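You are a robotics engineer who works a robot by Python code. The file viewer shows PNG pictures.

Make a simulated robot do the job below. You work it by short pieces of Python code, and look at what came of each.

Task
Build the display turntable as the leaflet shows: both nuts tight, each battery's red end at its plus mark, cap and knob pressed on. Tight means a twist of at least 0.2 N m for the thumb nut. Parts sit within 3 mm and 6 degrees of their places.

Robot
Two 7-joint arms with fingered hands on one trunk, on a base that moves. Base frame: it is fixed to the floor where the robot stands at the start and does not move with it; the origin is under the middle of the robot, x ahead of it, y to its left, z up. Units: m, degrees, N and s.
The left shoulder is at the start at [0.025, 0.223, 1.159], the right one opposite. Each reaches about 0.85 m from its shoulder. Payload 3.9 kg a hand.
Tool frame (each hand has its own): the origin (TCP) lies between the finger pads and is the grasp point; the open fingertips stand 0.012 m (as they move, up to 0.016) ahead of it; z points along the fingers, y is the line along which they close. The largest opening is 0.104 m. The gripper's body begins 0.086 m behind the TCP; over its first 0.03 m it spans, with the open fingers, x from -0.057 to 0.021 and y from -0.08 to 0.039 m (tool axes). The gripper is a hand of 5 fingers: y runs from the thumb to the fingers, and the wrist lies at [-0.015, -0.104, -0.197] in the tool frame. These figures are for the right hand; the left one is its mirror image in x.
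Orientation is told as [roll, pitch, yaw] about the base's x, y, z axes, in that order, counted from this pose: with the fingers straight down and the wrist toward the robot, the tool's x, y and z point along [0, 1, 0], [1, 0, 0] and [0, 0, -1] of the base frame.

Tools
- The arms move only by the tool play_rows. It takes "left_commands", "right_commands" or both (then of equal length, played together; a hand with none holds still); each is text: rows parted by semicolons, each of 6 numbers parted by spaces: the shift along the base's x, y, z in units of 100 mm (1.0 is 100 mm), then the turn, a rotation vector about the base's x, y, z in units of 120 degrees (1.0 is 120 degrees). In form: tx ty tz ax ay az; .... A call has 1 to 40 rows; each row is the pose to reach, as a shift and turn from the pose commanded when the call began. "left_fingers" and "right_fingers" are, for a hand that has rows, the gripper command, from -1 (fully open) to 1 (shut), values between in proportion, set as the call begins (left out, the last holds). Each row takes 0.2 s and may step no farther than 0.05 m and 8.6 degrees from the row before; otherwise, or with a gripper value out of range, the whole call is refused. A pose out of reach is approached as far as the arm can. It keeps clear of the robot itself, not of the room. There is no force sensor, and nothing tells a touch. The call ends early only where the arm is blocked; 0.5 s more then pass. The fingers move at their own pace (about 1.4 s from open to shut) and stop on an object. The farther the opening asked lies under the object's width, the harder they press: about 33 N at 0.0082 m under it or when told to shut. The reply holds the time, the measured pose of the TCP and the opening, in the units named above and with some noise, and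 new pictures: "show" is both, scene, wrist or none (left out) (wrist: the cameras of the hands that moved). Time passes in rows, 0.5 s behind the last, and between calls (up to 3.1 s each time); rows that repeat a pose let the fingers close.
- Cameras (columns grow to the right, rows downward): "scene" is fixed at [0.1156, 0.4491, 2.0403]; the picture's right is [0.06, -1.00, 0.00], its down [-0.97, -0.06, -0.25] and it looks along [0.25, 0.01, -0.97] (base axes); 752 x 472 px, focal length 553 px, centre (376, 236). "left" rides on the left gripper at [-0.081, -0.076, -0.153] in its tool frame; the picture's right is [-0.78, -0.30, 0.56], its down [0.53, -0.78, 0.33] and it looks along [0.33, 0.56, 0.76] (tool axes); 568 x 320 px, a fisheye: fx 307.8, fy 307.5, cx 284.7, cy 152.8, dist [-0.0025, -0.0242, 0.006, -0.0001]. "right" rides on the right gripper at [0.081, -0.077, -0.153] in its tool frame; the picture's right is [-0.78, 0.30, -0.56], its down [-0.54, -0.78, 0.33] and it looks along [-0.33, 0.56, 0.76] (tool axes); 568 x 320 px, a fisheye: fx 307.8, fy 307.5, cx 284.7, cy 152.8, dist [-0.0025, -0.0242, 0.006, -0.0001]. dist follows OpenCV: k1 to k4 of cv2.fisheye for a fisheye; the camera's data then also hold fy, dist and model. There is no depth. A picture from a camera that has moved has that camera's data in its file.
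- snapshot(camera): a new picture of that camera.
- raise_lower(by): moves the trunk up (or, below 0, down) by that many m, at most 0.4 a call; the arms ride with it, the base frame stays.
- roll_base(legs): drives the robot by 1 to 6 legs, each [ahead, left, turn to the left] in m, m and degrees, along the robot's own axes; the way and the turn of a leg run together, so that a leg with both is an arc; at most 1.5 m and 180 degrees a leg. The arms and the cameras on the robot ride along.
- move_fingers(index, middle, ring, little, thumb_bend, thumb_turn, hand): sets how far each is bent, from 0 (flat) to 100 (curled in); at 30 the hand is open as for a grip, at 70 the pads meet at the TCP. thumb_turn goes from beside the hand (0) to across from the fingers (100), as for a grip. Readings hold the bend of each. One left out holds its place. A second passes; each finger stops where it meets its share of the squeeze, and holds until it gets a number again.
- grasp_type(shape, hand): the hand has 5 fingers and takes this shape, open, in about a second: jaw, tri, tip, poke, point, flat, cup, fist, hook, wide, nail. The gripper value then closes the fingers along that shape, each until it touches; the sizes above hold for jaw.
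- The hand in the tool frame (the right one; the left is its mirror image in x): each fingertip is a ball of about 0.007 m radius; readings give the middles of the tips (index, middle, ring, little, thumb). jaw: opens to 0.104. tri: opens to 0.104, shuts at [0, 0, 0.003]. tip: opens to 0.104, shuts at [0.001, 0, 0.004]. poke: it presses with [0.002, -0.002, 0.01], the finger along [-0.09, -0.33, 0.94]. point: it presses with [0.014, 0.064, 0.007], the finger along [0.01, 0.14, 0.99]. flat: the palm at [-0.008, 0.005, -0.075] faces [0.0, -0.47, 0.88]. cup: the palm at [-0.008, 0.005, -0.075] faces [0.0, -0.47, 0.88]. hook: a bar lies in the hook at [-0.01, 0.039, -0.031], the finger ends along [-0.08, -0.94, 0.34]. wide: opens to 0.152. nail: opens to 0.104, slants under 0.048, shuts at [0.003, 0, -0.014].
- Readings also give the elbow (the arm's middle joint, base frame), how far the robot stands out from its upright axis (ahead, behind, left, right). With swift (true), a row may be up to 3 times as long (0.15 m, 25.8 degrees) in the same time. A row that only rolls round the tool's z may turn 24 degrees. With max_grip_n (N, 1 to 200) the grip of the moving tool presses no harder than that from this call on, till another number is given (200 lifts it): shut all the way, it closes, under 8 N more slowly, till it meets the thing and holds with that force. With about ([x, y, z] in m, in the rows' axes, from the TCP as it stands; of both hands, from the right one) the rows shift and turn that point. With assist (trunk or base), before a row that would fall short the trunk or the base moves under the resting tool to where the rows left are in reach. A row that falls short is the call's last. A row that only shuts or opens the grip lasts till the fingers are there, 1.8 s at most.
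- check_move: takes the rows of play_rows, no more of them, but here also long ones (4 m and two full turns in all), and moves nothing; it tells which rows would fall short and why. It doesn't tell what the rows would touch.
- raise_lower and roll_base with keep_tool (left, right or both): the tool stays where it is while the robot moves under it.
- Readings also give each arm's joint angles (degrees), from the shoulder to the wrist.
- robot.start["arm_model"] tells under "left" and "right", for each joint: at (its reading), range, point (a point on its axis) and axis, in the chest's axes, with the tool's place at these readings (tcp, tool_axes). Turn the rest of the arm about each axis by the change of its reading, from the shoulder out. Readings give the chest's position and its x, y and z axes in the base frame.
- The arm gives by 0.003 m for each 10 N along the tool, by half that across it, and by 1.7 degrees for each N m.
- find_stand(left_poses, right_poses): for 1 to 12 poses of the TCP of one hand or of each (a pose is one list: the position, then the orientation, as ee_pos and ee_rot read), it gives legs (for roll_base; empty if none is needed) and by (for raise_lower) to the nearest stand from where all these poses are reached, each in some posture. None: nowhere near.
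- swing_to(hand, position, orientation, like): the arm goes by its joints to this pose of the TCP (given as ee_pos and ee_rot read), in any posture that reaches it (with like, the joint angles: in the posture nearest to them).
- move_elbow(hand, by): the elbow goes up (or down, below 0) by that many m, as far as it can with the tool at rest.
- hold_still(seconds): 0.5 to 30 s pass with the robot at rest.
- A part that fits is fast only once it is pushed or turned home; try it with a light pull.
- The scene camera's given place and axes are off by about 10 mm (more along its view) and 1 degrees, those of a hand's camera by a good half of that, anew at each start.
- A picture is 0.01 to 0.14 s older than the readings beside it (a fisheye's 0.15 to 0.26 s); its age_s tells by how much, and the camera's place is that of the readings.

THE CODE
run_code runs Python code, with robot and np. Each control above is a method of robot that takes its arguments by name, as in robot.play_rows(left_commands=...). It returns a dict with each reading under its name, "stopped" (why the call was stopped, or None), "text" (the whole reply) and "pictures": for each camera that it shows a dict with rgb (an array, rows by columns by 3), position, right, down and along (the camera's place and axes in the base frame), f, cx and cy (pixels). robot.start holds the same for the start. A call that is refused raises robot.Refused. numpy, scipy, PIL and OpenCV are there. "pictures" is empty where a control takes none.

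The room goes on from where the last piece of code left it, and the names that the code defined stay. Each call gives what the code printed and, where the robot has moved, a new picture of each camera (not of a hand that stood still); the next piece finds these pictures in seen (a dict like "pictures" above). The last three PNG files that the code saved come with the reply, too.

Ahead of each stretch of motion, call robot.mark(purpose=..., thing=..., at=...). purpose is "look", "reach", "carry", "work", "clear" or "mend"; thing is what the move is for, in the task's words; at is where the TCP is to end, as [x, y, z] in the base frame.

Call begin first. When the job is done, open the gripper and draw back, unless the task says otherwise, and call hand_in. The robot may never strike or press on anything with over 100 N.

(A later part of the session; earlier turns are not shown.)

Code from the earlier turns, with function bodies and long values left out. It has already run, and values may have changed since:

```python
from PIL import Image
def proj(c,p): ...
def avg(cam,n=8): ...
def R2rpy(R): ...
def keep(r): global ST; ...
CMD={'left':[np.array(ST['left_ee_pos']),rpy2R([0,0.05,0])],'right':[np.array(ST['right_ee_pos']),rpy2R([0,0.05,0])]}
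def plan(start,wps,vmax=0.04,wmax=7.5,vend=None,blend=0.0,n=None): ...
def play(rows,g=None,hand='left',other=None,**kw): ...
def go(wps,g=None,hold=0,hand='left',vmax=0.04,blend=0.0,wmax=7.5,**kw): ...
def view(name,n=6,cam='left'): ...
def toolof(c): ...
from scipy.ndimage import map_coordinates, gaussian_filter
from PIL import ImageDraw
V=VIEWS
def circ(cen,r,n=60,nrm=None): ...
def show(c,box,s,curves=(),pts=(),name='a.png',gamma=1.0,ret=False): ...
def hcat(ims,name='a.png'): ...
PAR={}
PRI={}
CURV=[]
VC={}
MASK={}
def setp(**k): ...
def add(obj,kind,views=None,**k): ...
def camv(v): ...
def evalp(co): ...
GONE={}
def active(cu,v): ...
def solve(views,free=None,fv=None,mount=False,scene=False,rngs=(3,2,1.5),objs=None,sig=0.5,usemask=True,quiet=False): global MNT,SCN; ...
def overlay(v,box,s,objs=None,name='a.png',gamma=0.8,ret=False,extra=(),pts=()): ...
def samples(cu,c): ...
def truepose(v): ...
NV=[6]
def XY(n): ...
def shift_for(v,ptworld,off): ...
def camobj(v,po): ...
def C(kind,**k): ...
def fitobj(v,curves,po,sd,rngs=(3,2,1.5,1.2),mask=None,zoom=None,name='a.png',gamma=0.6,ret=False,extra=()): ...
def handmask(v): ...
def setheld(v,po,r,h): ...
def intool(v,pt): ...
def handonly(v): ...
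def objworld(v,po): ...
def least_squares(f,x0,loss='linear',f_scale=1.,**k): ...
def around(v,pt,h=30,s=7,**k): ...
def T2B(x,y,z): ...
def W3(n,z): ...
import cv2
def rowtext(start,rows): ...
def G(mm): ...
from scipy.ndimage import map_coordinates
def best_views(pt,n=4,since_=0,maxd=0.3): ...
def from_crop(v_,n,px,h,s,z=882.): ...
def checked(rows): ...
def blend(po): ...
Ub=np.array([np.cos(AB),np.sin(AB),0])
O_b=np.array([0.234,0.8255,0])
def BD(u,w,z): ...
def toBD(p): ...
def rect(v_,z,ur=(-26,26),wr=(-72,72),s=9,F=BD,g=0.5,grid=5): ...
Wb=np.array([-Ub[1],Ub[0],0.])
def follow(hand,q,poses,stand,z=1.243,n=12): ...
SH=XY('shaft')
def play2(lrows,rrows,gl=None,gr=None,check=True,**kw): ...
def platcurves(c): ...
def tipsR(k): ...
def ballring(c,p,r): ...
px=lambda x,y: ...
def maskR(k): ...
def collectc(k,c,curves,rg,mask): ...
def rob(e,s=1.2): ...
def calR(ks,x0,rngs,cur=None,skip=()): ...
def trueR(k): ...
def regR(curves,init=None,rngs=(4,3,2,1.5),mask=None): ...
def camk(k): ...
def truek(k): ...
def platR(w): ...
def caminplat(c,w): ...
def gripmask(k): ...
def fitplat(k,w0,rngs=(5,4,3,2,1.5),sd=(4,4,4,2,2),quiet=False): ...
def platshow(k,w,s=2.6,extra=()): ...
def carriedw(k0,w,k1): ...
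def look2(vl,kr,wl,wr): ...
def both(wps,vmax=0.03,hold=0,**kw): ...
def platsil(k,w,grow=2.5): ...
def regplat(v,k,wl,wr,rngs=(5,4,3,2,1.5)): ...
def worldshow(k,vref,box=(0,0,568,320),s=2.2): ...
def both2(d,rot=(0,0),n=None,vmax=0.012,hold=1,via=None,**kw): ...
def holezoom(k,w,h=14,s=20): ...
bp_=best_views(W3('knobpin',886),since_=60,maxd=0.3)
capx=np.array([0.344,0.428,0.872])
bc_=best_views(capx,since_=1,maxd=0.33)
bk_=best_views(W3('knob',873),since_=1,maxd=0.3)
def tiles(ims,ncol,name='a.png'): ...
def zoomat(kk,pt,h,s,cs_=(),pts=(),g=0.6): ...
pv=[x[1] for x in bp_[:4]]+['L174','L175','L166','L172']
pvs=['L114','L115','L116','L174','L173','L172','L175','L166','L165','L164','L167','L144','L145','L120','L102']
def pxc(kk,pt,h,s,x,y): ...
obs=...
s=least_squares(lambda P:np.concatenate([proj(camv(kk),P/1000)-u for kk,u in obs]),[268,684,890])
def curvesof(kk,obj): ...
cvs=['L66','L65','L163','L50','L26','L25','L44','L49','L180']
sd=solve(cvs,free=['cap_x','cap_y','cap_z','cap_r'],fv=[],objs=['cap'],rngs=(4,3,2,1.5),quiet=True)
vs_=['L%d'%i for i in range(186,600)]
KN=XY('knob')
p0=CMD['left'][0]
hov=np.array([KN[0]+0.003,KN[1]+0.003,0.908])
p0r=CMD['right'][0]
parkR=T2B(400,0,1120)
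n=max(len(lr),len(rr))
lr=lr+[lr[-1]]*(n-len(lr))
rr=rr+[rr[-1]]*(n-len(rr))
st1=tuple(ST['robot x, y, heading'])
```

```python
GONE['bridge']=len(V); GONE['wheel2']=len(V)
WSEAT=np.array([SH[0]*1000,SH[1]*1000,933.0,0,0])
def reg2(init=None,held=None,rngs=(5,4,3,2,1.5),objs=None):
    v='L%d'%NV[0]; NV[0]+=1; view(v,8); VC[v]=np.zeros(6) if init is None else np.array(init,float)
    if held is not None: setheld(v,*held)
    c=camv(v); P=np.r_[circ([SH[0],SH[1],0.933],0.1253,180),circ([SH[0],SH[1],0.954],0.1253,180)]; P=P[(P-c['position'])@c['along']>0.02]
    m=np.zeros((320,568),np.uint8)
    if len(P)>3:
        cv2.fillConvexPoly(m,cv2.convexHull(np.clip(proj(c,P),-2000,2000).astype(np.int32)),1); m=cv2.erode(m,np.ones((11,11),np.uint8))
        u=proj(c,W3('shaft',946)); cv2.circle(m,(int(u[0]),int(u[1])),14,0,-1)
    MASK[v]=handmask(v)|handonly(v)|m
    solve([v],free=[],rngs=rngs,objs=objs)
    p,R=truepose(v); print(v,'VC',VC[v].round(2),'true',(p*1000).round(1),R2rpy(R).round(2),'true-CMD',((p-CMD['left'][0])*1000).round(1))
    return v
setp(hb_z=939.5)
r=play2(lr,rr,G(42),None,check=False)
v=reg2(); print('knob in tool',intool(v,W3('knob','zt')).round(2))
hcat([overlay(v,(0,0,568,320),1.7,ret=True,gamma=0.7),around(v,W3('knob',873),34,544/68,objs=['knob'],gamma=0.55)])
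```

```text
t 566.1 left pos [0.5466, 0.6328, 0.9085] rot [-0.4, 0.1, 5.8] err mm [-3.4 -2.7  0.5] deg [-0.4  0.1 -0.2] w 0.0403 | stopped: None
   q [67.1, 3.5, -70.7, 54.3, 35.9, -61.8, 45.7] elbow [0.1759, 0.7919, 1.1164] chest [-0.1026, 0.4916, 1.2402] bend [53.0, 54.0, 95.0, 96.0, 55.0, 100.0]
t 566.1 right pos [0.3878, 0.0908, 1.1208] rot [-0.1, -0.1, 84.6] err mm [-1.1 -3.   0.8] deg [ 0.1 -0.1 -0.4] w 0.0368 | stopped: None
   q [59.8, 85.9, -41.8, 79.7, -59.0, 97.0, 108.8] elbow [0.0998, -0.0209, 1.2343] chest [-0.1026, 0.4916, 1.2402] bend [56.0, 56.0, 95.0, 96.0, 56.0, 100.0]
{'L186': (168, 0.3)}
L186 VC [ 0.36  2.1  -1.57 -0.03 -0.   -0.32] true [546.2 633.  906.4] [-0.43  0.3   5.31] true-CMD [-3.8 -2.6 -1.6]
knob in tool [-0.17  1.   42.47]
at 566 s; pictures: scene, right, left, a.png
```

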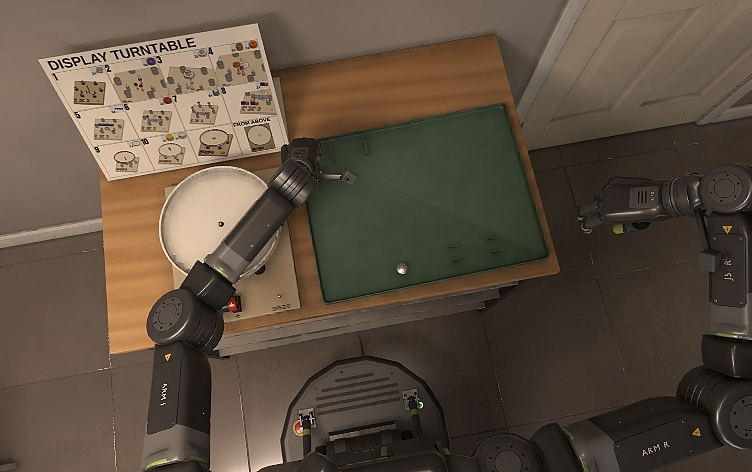

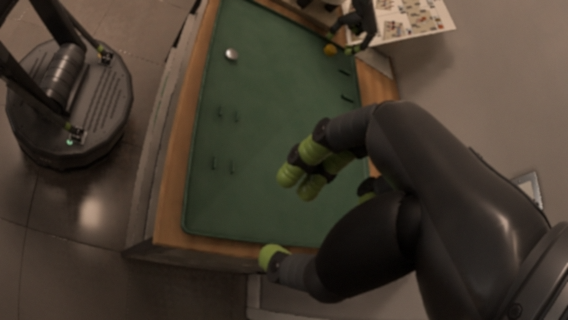

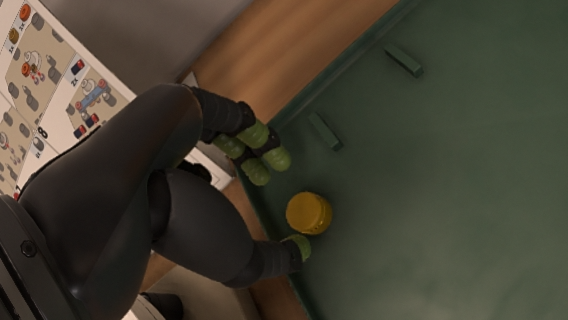

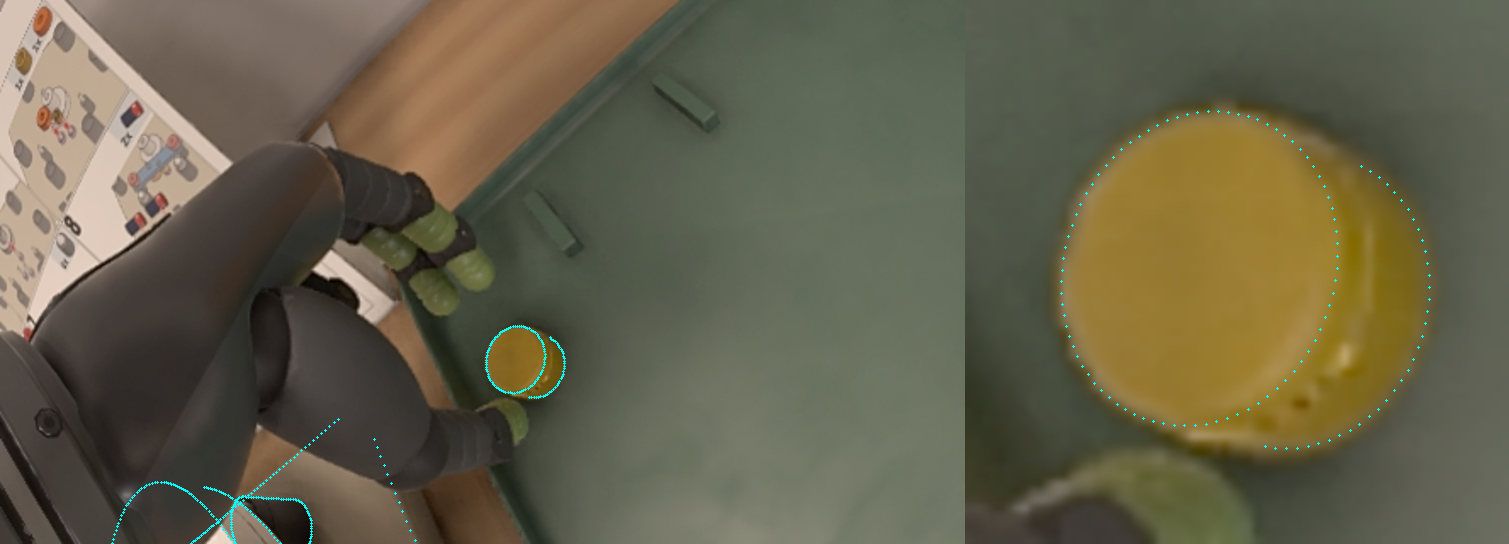

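```python
KNO=[C('circle',z=17.0,r=13.2,part='far'),C('circle',z=17.0,r=13.2,part='near',w=.4,sr=.6),C('circle',z=0,r=13.2,part='near',w=.7),C('sides',r=13.2,z0=0,z1=17.0,w=.7)]
pt=W3('knob','zt'); d=shift_for(v,pt,np.array([0,0.6,13.6])/1000); d[:2]*=0.85; print(d)
p0=CMD['left'][0].copy()
r=go([(p0+[d[0],d[1],d[2]*0.3],None,0.01),(p0+d,None,0.008)],hold=0)
v=reg2(init=VC[v]*0.5); e=intool(v,pt); print('in tool',e.round(2))
po,im=fitobj(v,KNO,[*e,0,0],[2,2,1.0,.5,.5],mask=handonly(v),zoom=((240,160,330,250),7),ret=True,gamma=0.55); im.save('a.png')
```

```text
[ 0.0002 -0.0003 -0.0289]
t 567.3 left pos [0.5468, 0.632, 0.8794] rot [-0.3, 0.1, 5.6] err mm [-3.4 -3.2  0.3] deg [-0.3  0.1 -0.4] w 0.0403 | stopped: None
   q [65.0, 2.1, -71.1, 50.5, 34.5, -58.1, 45.3] elbow [0.1746, 0.7805, 1.1073] chest [-0.1026, 0.4914, 1.2402] bend [53.0, 54.0, 95.0, 96.0, 55.0, 100.0]
{'L187': (108, 0.17)}
L187 VC [ 0.41  3.47  0.61  0.05  0.02 -0.14] true [547.1 634.  879. ] [-0.28  0.23  5.47] true-CMD [-3.1 -1.2 -0.2]
in tool [-1.37 -0.22 15.05]
fit [-1.6  -0.32 14.67  0.01  0.22] sd [0.21 0.21 0.36 0.37 0.36] n 99 med 0.16
at 567 s; pictures: scene, left, a.png
```

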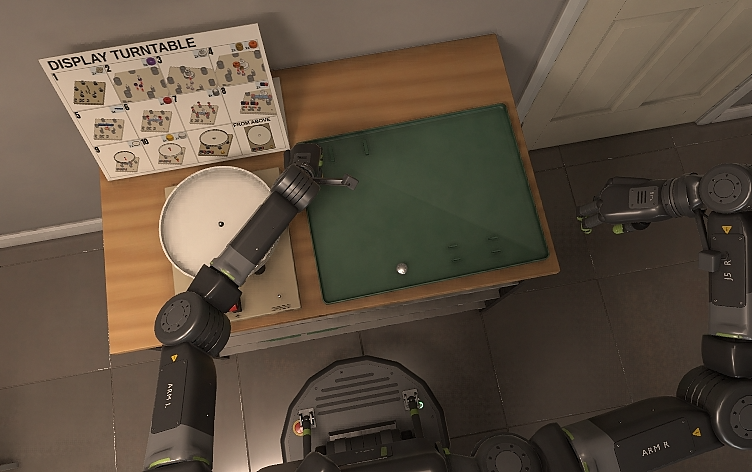

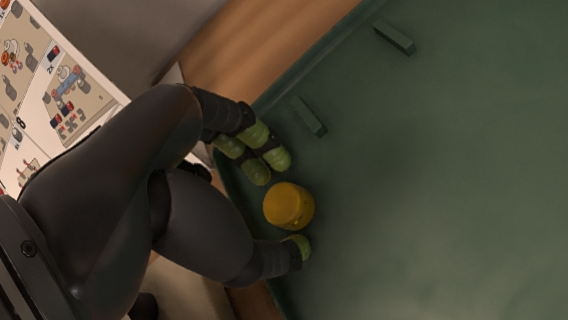

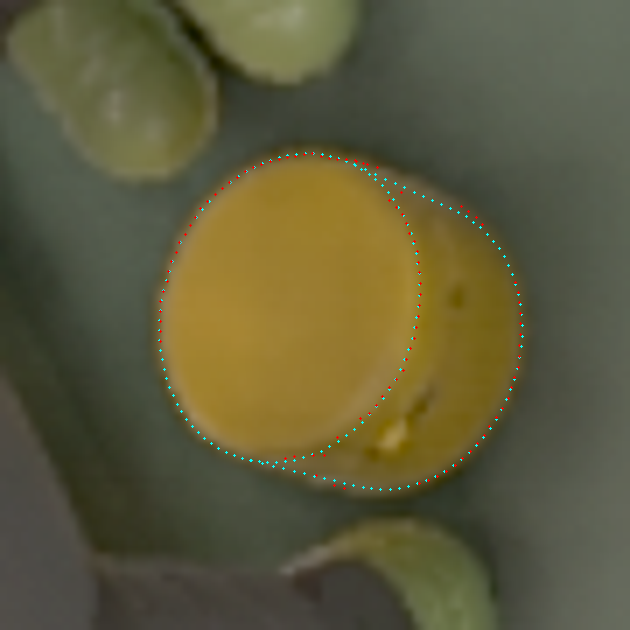

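```python
dp=CMD['left'][1]@np.array([-1.3,-0.7,1.5])/1000; p1=CMD['left'][0]+dp
r=play([(p1,CMD['left'][1])]*4,g=1,max_grip_n=11); print(r['left_fingertips'])
GONE['knob']=len(V)
v='L%d'%NV[0]; NV[0]+=1; view(v,8); VC[v]=VC['L187'].copy()
po,im=fitobj(v,KNO,[0,0.5,13.3,0,0],[1.5,1.5,0.7,1,1],mask=handonly(v),zoom=((240,160,330,250),7),ret=True,gamma=0.55); im.save('a.png'); pob=blend(po); print(objworld(v,po))
```

```text
t 568.6 left pos [0.5474, 0.6307, 0.8786] rot [-0.5, 0.1, 5.7] err mm [-2.3 -3.2  1. ] deg [-0.5  0.  -0.3] w 0.0223 | stopped: None
   q [64.9, 1.9, -71.2, 50.6, 34.3, -58.1, 45.5] elbow [0.1746, 0.7855, 1.1051] chest [-0.1025, 0.4915, 1.2402] bend [62.0, 61.0, 97.0, 98.0, 62.0, 100.0]
[[-0.0091, 0.0187, 0.0038], [0.009, 0.0187, 0.0033], [0.0252, -0.007, -0.0582], [0.0365, -0.0083, -0.0641], [-0.0003, -0.0182, 0.0026]]
fit [ 0.17 -0.11 12.14 -1.28  1.01] sd [0.23 0.25 0.39 0.51 0.45] n 90 med 0.3
finger centre -0.0 1.9 -> po [ 0.66  0.34 13.13  0.    0.  ]
(array([544.8444, 633.4113, 866.284 ]), array([-0.9596, -0.8763]))
at 569 s; pictures: scene, left, a.png
```

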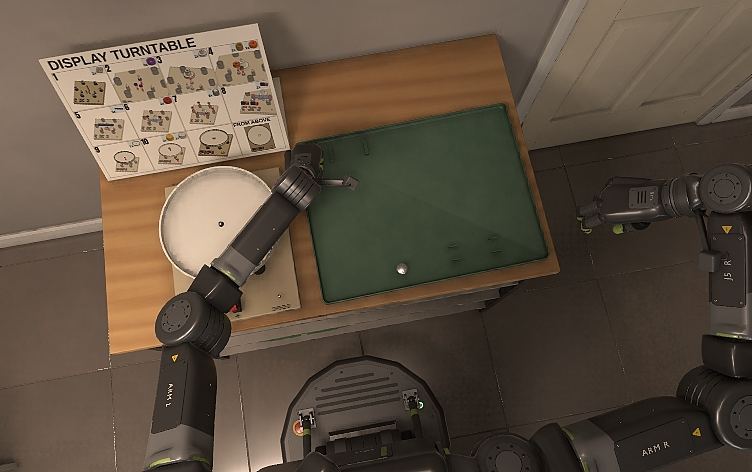

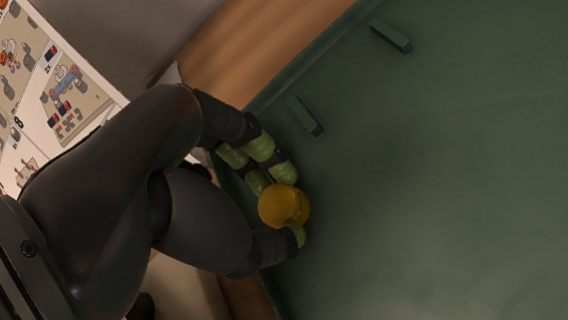

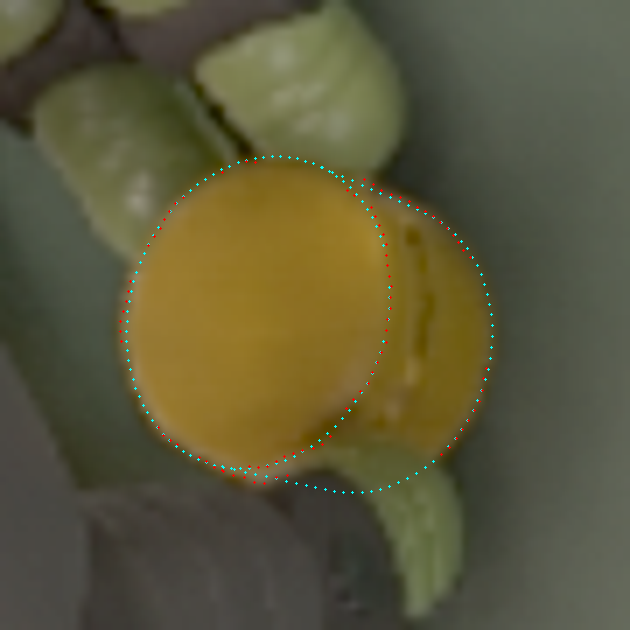

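```python
PN=XY('knobpin')
robot.mark(purpose="carry",thing="knob",at=[float(PN[0]),float(PN[1]),0.895])
p0=CMD['left'][0].copy(); pe=np.array([PN[0]+0.003,PN[1]+0.002,0.912])
rows=plan(CMD['left'],[(p0+[0,-0.002,0.035],None,0.018),((0.41,0.585,0.935),-30),((0.29,0.65,0.935),-70),(pe+[0,0,0.012],-76,0.025),(pe,-76,0.008)],vmax=0.042); rows+=[rows[-1]]
print(len(rows),[round(float(np.linalg.norm(p[:2]-SH))*1000) for p,_ in rows])
r=play(checked(rows)); print(r['left_fingertips'])
def heldlook(cur,po,r_,h_,sd=(1.2,1.2,1.0,1.5,1.5),init=None,box=(240,160,330,250)):
    v=reg2(init=init,held=(po,r_+1,h_+1))
    po2,im=fitobj(v,cur,po,sd,mask=handonly(v),zoom=(box,7),ret=True,gamma=0.55,rngs=(4,3,2,1.5,1.2))
    hcat([im,overlay(v,(140,0,568,320),630/320,ret=True,gamma=0.7)]); return v,po2
v,po=heldlook(KNO,po,13.2,17); w=objworld(v,po); print('knob',w,'pin',PN*1000); pob=blend(po); print(objworld(v,pob))
```

```text
18 [230, 231, 228, 221, 217, 218, 222, 221, 211, 203, 198, 197, 195, 189, 184, 183, 183, 183]
t 573.2 left pos [0.2677, 0.6816, 0.9124] rot [-0.4, 0.3, -76.2] err mm [-3.1 -4.4  0.4] deg [ 0.2  0.5 -0.2] w 0.0207 | stopped: None
   q [58.3, 46.4, -72.9, 107.8, 89.1, -59.5, -37.5] elbow [0.03, 0.9875, 1.1167] chest [-0.1046, 0.4926, 1.2401] bend [62.0, 61.0, 100.0, 100.0, 63.0, 100.0]
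[[-0.0095, 0.0177, 0.0043], [0.0094, 0.0182, 0.004], [0.0262, -0.0039, -0.0657], [0.037, -0.0052, -0.0697], [-0.0003, -0.0171, 0.0029]]
{'L189': (60, 0.31)}
L189 VC [-0.92  0.67  0.26 -0.03  0.01 -0.04] true [266.2 683.  911.8] [ -0.46   0.45 -76.27] true-CMD [-4.6 -3.  -0.2]
fit [ 0.84  2.6  12.5  -6.62  5.62] sd [0.18 0.22 0.31 0.55 0.41] n 110 med 0.2
knob (array([267.5631, 680.7647, 899.27  ]), array([-6.4502,  4.7511])) pin [267.8086 683.9753]
finger centre -0.0 2.2 -> po [ 0.45  2.21 11.7   0.    0.  ]
(array([267.0938, 681.0367, 900.0804]), array([ 0.5554, -0.3259]))
at 573 s; pictures: scene, left, a.png
```

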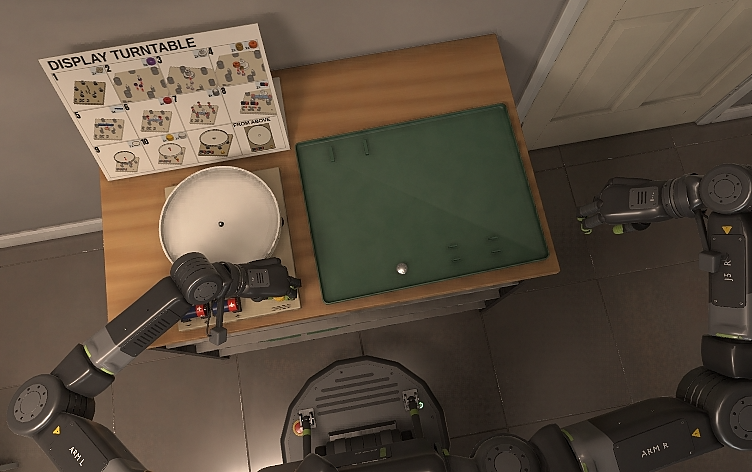

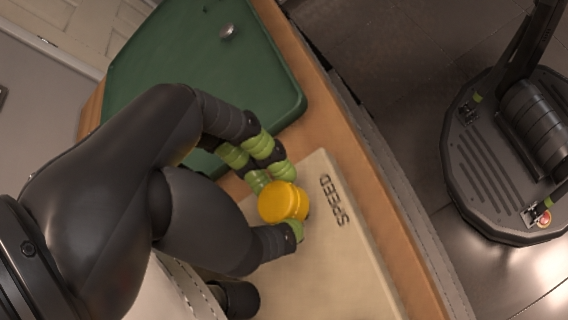

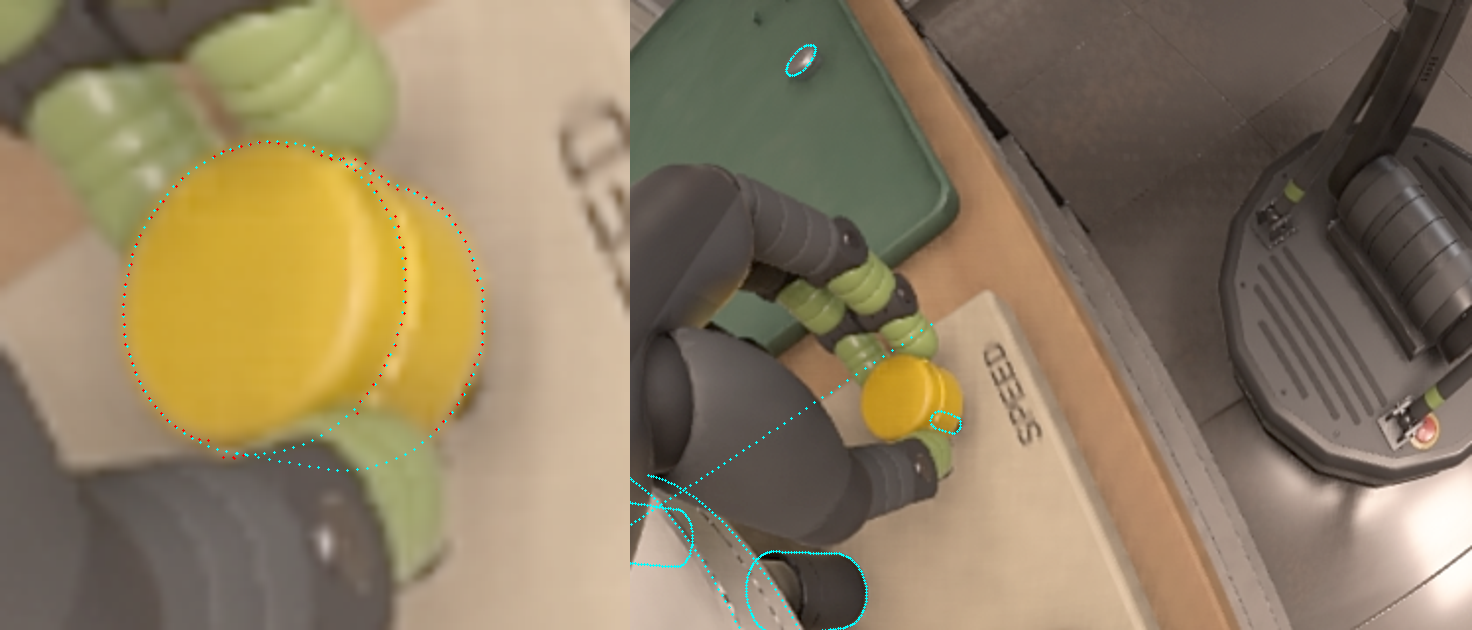

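```python
PB=toBD(W3('knobpin','zb')); print(PB)
def rectarr(kk,z,ur,wr,s,c=None):
    us=np.arange(ur[1],ur[0],-1/s); ws=np.arange(wr[1],wr[0],-1/s); Wg,Ug=np.meshgrid(ws,us)
    P=BD(0,0,z)+Ub*Ug[...,None]/1000+Wb*Wg[...,None]/1000
    u=proj(c or camk(kk),P.reshape(-1,3)).reshape(*Ug.shape,2).astype(np.float32)
    return cv2.remap(V[kk]['rgb'].astype(np.float32),u[...,0],u[...,1],cv2.INTER_CUBIC),P
UR=(-45,25); WR=(-190,-100)
ims=[rect(kk,PAR['zb'],UR,WR,5,g=0.7,grid=10) for kk in ('L174','L144','L114',v)]; tiles(ims,2)
```

```text
[  -1.6876 -145.4971  881.8097]
at 573 s; pictures: a.png
```

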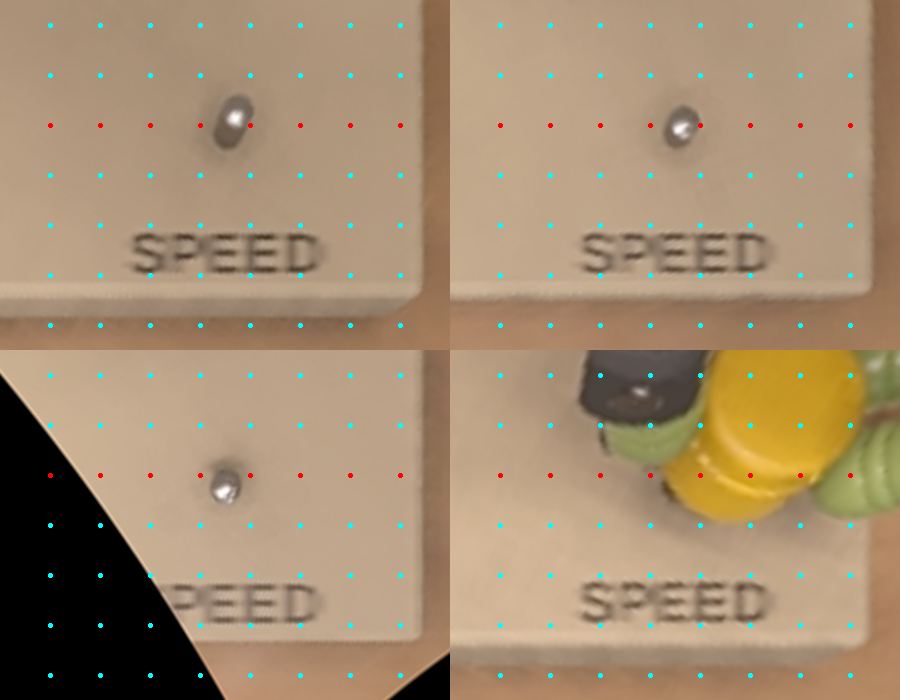

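```python
def hp(a,s): 
    g=np.log(a.mean(2)+8); return gaussian_filter(g,0.45*s)-gaussian_filter(g,2.2*s)
TU=(-38,-12); TW=(-192,-112); TS=4
T0=hp(rectarr('L174',PAR['zb'],TU,TW,TS)[0],TS); PG=rectarr('L174',PAR['zb'],TU,TW,TS)[1]
BG=toBD(PG.reshape(-1,3)[0]); uu=(PG-O_b)@Ub*1000; ww=(PG-O_b)@Wb*1000
TM=(uu>-30.3)&(uu<-19)&(ww>-168)&(ww<-123)
def textshift(kk):
    best=least_squares(lambda z:(z[2]*hp(rectarr(kk,PAR['zb'],(TU[0]+z[0],TU[1]+z[0]),(TW[0]+z[1],TW[1]+z[1]),TS)[0][:T0.shape[0],:T0.shape[1]],TS)-T0)[TM],[0,0,1.],diff_step=None,x_scale=1,jac='3-point') if False else None
    A=hp(rectarr(kk,PAR['zb'],TU,TW,TS)[0],TS); ii,jj=np.where(TM)
    f=lambda z:z[2]*map_coordinates(A,[ii-z[0]*TS,jj-z[1]*TS],order=3)-T0[TM]
    c0=min([(np.square(f([a,b,1])).sum(),a,b) for a in np.arange(-3,3.1,1) for b in np.arange(-3,3.1,1)])
    s=least_squares(f,[c0[1],c0[2],1.]); return s.x[:2],np.corrcoef(f(s.x)+T0[TM],T0[TM])[0,1]
TSH={}
for kk in ('L172','L173','L175','L144','L145','L143','L166','L102','L120',v):
    TSH[kk]=textshift(kk); print(kk,TSH[kk][0].round(2),round(TSH[kk][1],2))
# where the pin sits in those same pictures
for kk in ('L174','L172','L173','L175','L144','L145'):
    c=camv(kk); P,Nn,Tg,w=collectc(kk,c,[cu for cu in CURV if cu['obj']=='knobpin'],1.5,np.zeros((320,568),np.uint8))
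    s=least_squares(lambda z:rob(((proj(c,P+(Ub*z[0]+Wb*z[1])/1000)-Tg)*Nn).sum(1)/0.3),[0,0]); print(kk,'pin shift',s.x.round(2),'minus text',(s.x-TSH.get(kk,(np.zeros(2),))[0]).round(2))
KN2=[C('circle',z=16.5,r=12.9,part='far'),C('circle',z=0,r=13.25,part='near',w=1),C('sides',r=13.25,z0=0,z1=11.5,w=.7),C('sides',r=13.0,z0=12,z1=16.3,w=.7)]
ims=[]
for kk,p_ in (('L187',[-1.6,-0.3,14.7,0,0]),('L188',[0.2,0,12.5,0,0]),(v,[0.3,1,12,0,0])):
    pp_,im=fitobj(kk,KN2,p_,[1.5,1.5,1,3,3],mask=handonly(kk),zoom=((245,165,325,245),6),ret=True,gamma=0.55); ims.append(im)
    cc=camobj(kk,pp_); ims.append(show(cc,(245,165,325,245),6,[(circ([0,0,z_/1000],r_/1000,40),col) for z_,r_,col in ((17,12.2,(255,0,0)),(11.5,13.1,(0,0,255)))],gamma=0.7,ret=True))
tiles(ims[0::2]+ims[1::2],3)
```

```text
L172 [-0.01 -0.04] 0.99
L173 [-0.14  0.03] 0.99
L175 [0.01 0.04] 0.99
L144 [0.05 0.14] 0.99
L145 [0.09 0.08] 0.99
L143 [0.12 0.23] 0.99
code253:3: RuntimeWarning: invalid value encountered in log
  g=np.log(a.mean(2)+8); return gaussian_filter(g,0.45*s)-gaussian_filter(g,2.2*s)
Traceback (most recent call last):
  File "code253", line 16, in <module>
    TSH[kk]=textshift(kk); print(kk,TSH[kk][0].round(2),round(TSH[kk][1],2))
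            ~~~~~~~~~^^^^
  File "code253", line 13, in textshift
    s=least_squares(f,[c0[1],c0[2],1.]); return s.x[:2],np.corrcoef(f(s.x)+T0[TM],T0[TM])[0,1]
  File "code50", line 9, in least_squares
    return _ls(f,x0,loss=loss,f_scale=f_scale,**k)
ValueError: Residuals are not finite in the initial point.
at 573 s; pictures: none, as the robot has not moved
```

```python
def hp(a,s): 
    g=np.log(np.clip(a.mean(2),0,None)+8); return gaussian_filter(g,0.45*s)-gaussian_filter(g,2.2*s)
for kk in ('L102','L120',v):
    TSH[kk]=textshift(kk); print(kk,TSH[kk][0].round(2),round(TSH[kk][1],2))
for kk in ('L174','L172','L173','L175','L144','L145'):
    c=camv(kk); P,Nn,Tg,w=collectc(kk,c,[cu for cu in CURV if cu['obj']=='knobpin'],1.5,np.zeros((320,568),np.uint8))
    s=least_squares(lambda z:rob(((proj(c,P+(Ub*z[0]+Wb*z[1])/1000)-Tg)*Nn).sum(1)/0.3),[0,0]); print(kk,'pin shift',s.x.round(2),'minus text',(s.x-TSH.get(kk,(np.zeros(2),))[0]).round(2))
KN2=[C('circle',z=16.5,r=12.9,part='far'),C('circle',z=0,r=13.25,part='near',w=1),C('sides',r=13.25,z0=0,z1=11.5,w=.7),C('sides',r=13.0,z0=12,z1=16.3,w=.7)]
ims=[]
for kk,p_ in (('L187',[-1.6,-0.3,14.7,0,0]),('L188',[0.2,0,12.5,0,0]),(v,[0.3,1,12,0,0])):
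    pp_,im=fitobj(kk,KN2,p_,[1.5,1.5,1,3,3],mask=handonly(kk),zoom=((245,165,325,245),6),ret=True,gamma=0.55); ims.append(im)
    cc=camobj(kk,pp_); ims.append(show(cc,(245,165,325,245),6,[(circ([0,0,z_/1000],r_/1000,40),col) for z_,r_,col in ((17,12.2,(255,0,0)),(11.5,13.1,(0,0,255)))],gamma=0.7,ret=True))
tiles(ims[0::2]+ims[1::2],3)
```

```text
L102 [0.27 0.3 ] 0.99
L120 [0.12 0.33] 0.99
L189 [0.22 0.3 ] 0.98
L174 pin shift [ 0.03 -0.04] minus text [ 0.03 -0.04]
L172 pin shift [-0.02 -0.12] minus text [-0.01 -0.08]
L173 pin shift [-0.16 -0.06] minus text [-0.01 -0.09]
L175 pin shift [-0.05 -0.04] minus text [-0.06 -0.08]
L144 pin shift [ 0.12 -0.06] minus text [ 0.07 -0.2 ]
L145 pin shift [ 0.04 -0.01] minus text [-0.04 -0.08]
fit [-2.68 -1.07 12.29 -0.75  0.05] sd [0.25 0.25 0.34 1.34 1.47] n 72 med 0.15
fit [-0.59 -0.93  9.81 -2.7   1.76] sd [0.23 0.3  0.46 1.61 1.57] n 51 med 0.21
fit [ 0.13  1.81 11.6  -1.99  1.18] sd [0.18 0.25 0.32 1.34 1.16] n 81 med 0.1
at 573 s; pictures: a.png
```

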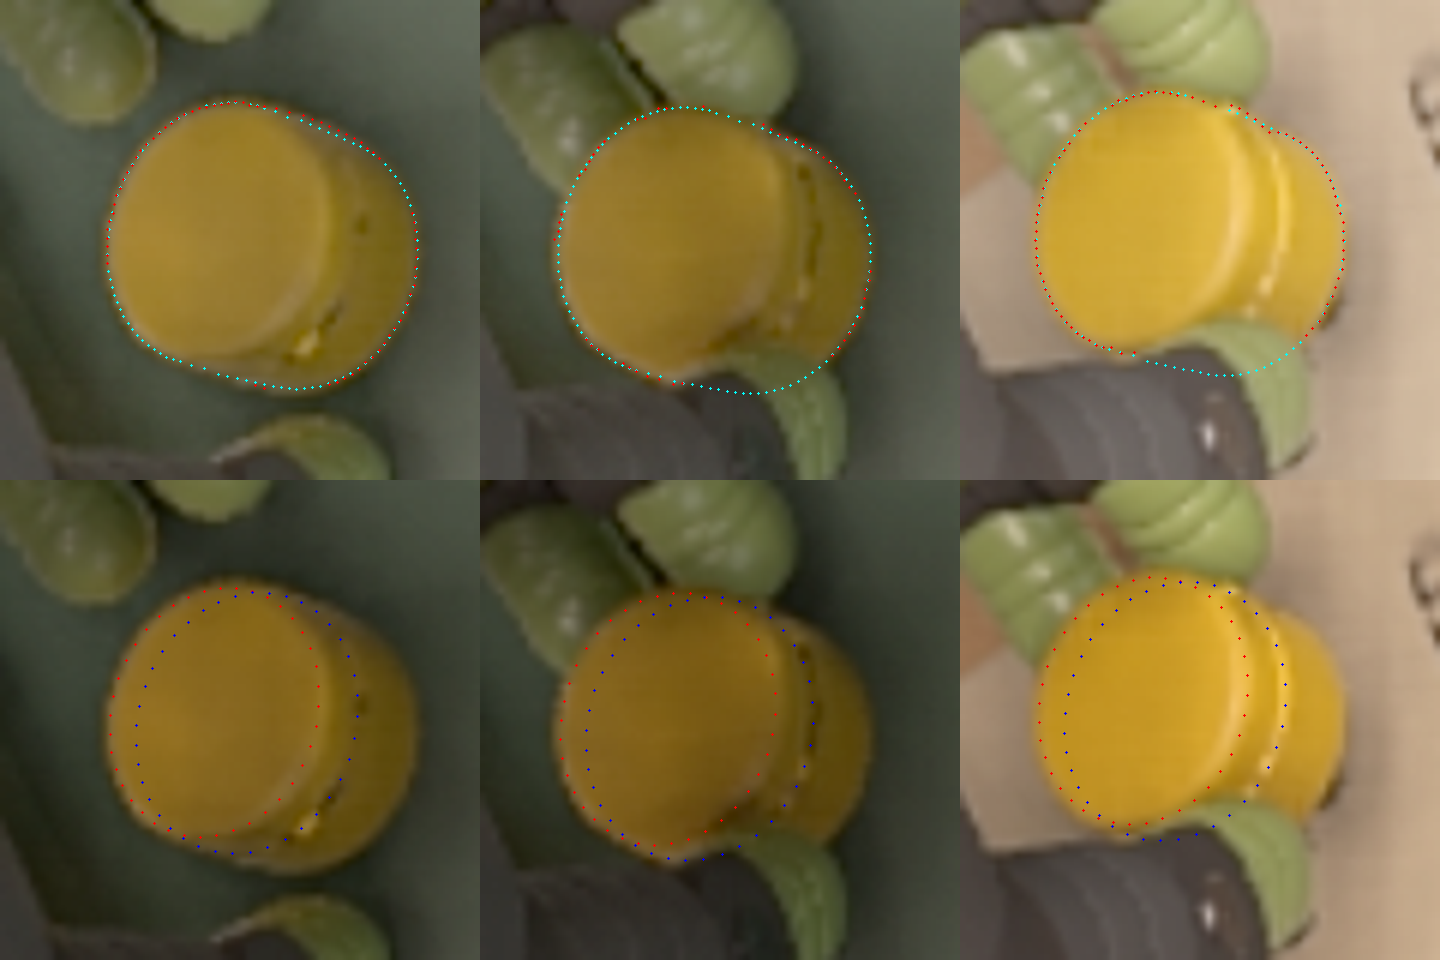

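```python
def pinin(v):
    s_,cc=textshift(v); P=W3('knobpin','zb')+(Ub*s_[0]+Wb*(s_[1]-0.1))/1000; print('text',s_.round(2),round(cc,2)); return P
po=np.array([0.1,1.9,11.7,-1.5,0.9]); w=objworld(v,po); P=pinin(v); print(w,P*1000)
d=(P*1000-w[0]); d[2]=895.7-w[0][2]; print(d); d[:2]*=0.9
p1=CMD['left'][0]+d/1000
r=go([(p1+[0,0,0.002],None,0.003),(p1,None,0.003)],hold=1); print(r['left_fingertips'])
v,po2=heldlook(KN2,po,13.2,17,sd=(1,1,1,2,2),init=VC[v]); w=objworld(v,po2); P=pinin(v); print(w,'pin - knob',(P*1000-w[0]).round(2)); pob=blend(po2)
```

```text
text [0.22 0.3 ] 0.98
(array([266.6834, 681.2603, 900.0863]), array([-0.675 ,  0.9175])) [267.9704 684.2236 881.8097]
[ 1.287   2.9633 -4.3863]
t 574.6 left pos [0.2676, 0.6843, 0.9086] rot [-0.4, 0.3, -76.2] err mm [-4.4 -4.3  1. ] deg [ 0.2  0.5 -0.2] w 0.0206 | stopped: None
   q [57.9, 46.5, -72.9, 107.1, 89.3, -59.3, -38.5] elbow [0.0312, 0.9869, 1.1181] chest [-0.1046, 0.4926, 1.2401] bend [62.0, 61.0, 100.0, 100.0, 63.0, 100.0]
[[-0.0095, 0.0177, 0.0043], [0.0094, 0.0182, 0.004], [0.0262, -0.0039, -0.0657], [0.037, -0.0052, -0.0697], [-0.0003, -0.0171, 0.0029]]
{'L190': (58, 0.14)}
L190 VC [-0.7   0.97 -0.43  0.08  0.04 -0.07] true [268.3 685.8 908.7] [ -0.45   0.51 -76.33] true-CMD [-3.7 -2.8  1.1]
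fit [ 0.41  1.65 11.56 -2.74  1.48] sd [0.17 0.23 0.33 1.18 1.06] n 81 med 0.12
text [-0.47  0.25] 0.98
(array([268.9653, 684.3863, 897.111 ]), array([-1.5264,  1.9238])) pin - knob [ -1.65  -0.38 -15.3 ]
finger centre -0.0 2.2 -> po [ 0.43  1.67 11.6   0.    0.  ]
at 575 s; pictures: scene, left, a.png
```

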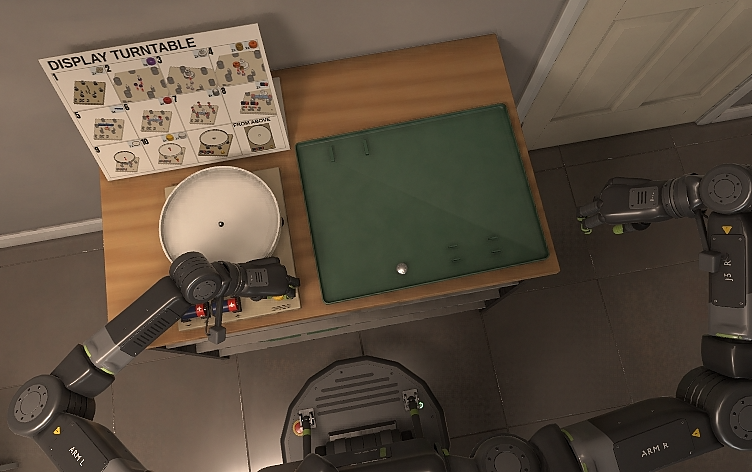

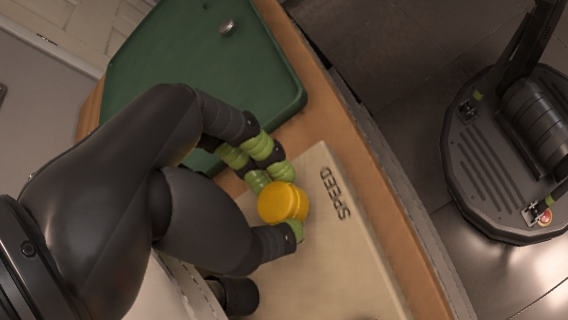

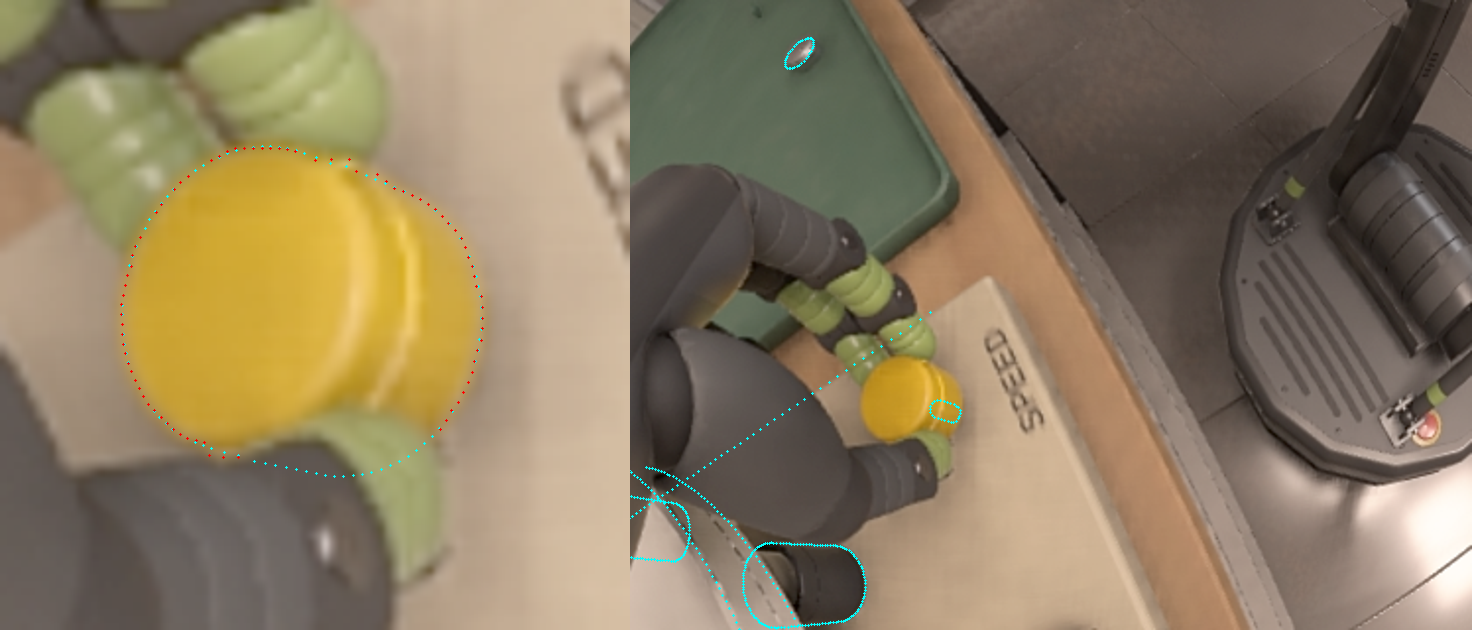

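```python
p0=CMD['left'][0].copy(); d=np.array([-1.1,-0.2,0])/1000
r=go([(p0+d+[0,0,-0.002],None,0.0015),(p0+d+[0,0,-0.0115],None,0.0025)],hold=1); print(r['left_fingertips'])
v,po2=heldlook(KN2,po2,13.2,17,sd=(1,1,1,3,3),init=VC[v]); w=objworld(v,po2); P=pinin(v); print(w,'pin - knob',(P*1000-w[0]).round(2))
```

```text
t 576.4 left pos [0.2674, 0.6847, 0.8985] rot [-0.4, 0.2, -76.2] err mm [-3.5 -3.7  2.4] deg [ 0.1  0.4 -0.2] w 0.0177 | stopped: None
   q [56.9, 46.5, -73.2, 106.7, 88.7, -58.4, -39.2] elbow [0.0256, 0.9848, 1.1116] chest [-0.1063, 0.4929, 1.2406] bend [64.0, 63.0, 100.0, 100.0, 63.0, 100.0]
[[-0.0083, 0.0155, 0.0029], [0.009, 0.0177, 0.0037], [0.0262, -0.0039, -0.0657], [0.0361, -0.0048, -0.0693], [-0.0001, -0.0139, 0.0023]]
{'L191': (59, 0.24)}
L191 VC [-1.96  0.27 -0.35  0.01  0.06 -0.16] true [266.1 686.2 899.2] [ -0.49   0.48 -76.37] true-CMD [-4.8 -2.3  3. ]
fit [-0.19  1.45 11.51  4.3  -2.98] sd [0.26 0.34 0.4  1.31 0.92] n 73 med 0.22
text [-0.12  0.31] 0.99
(array([266.1288, 684.796 , 887.6401]), array([ 4.4797, -3.8157])) pin - knob [ 1.52 -0.64 -5.83]
at 576 s; pictures: scene, left, a.png
```

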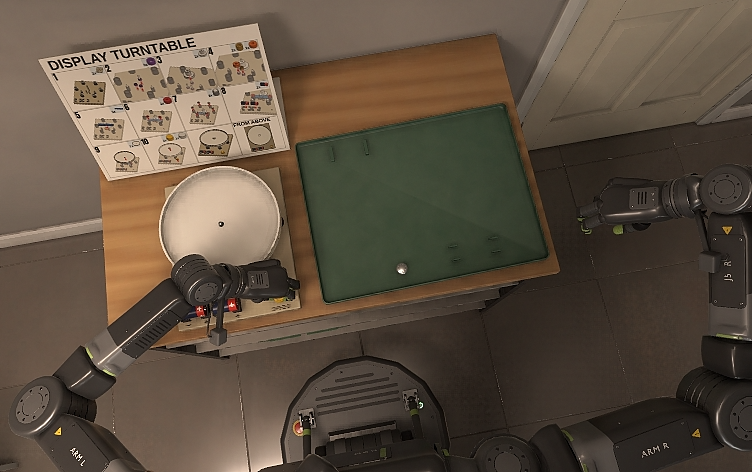

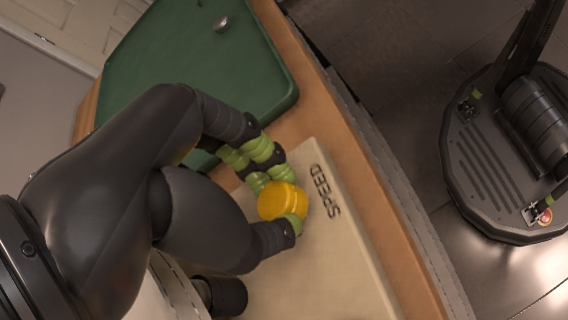

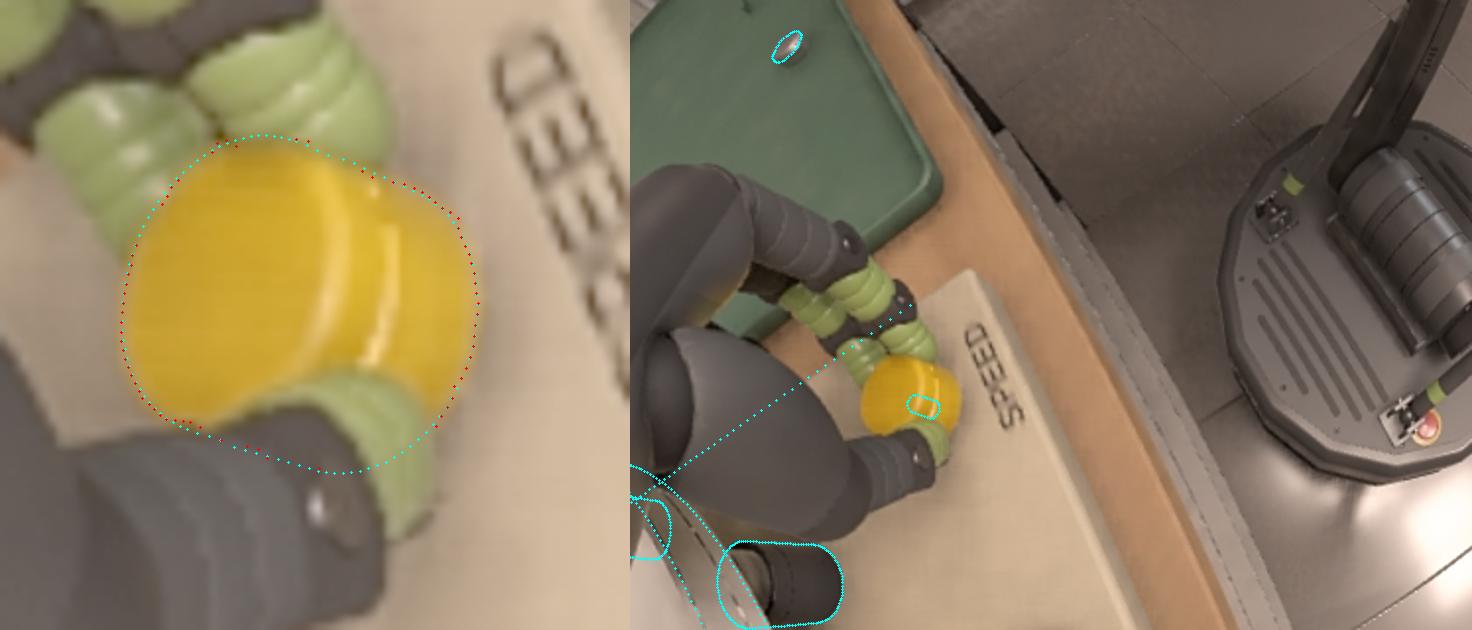

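```python
p0=CMD['left'][0].copy(); R0=CMD['left'][1]
robot.mark(purpose="clear",thing="knob",at=[float(PN[0]),float(PN[1]),0.922])
pa=p0+np.array([0,0,0.0005])
rows=[(pa,R0)]*3+plan([pa,R0],[(p0+[0.001,0,0.025],None,0.01)]); rows+=[rows[-1]]
r=play(rows,g=G(36)); print(r['left_fingertips'])
def knobon(v,z0=884,box=None):
    P=pinin(v); p_=np.r_[intool(v,[P[0],P[1],z0/1000]),0,0]; u=proj(camv(v),P+[0,0,0.01]); box=(u[0]-40,u[1]-40,u[0]+40,u[1]+40)
    po2,im=fitobj(v,KN2,p_,[0.5,0.5,3,3,3],mask=handonly(v),zoom=(box,8),ret=True,gamma=0.6,rngs=(4,3,2,1.5,1.2)); w=objworld(v,po2)
    print('knob - pin foot',(w[0]-P*1000).round(2),'tilt',w[1].round(1)); return w,im
def reg3(init,z0=884):
    v='L%d'%NV[0]; c=avg('left',1); NV[0]+=0
    p,R=toolof(c); po_=np.r_[R.T@(W3('knobpin',z0)-p)*1000,0,0]
    return reg2(init=init,held=(po_,15,19))
v=reg3(VC[v]); w,im=knobon(v); hcat([im,overlay(v,(140,0,568,320),640/320,ret=True,gamma=0.7)])
```

```text
t 579.2 left pos [0.2679, 0.6857, 0.9221] rot [-0.4, 0.3, -76.2] err mm [-4.  -2.7  1. ] deg [ 0.2  0.5 -0.2] w 0.0356 | stopped: None
   q [58.8, 46.8, -71.9, 108.0, 90.0, -60.6, -37.5] elbow [0.0298, 0.9881, 1.1217] chest [-0.1058, 0.493, 1.2406] bend [57.0, 56.0, 95.0, 96.0, 57.0, 100.0]
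[[-0.0096, 0.0251, 0.0028], [0.0093, 0.0252, 0.0046], [0.026, -0.0067, -0.0562], [0.0361, -0.0083, -0.0616], [0.0002, -0.0258, 0.0024]]
{'L192': (80, 0.37)}
L192 VC [-0.1  -0.61 -0.51  0.11  0.04 -0.09] true [268.6 686.3 920.6] [ -0.4    0.5  -76.22] true-CMD [-3.3 -2.2 -0.5]
text [-0.1   0.23] 0.98
fit [-2.29  1.14 36.3   0.86  1.1 ] sd [0.18 0.17 0.47 1.43 1.32] n 98 med 0.17
knob - pin foot [-1.4   0.81  2.52] tilt [-0.4 -1.5]
at 579 s; pictures: scene, left, a.png
```

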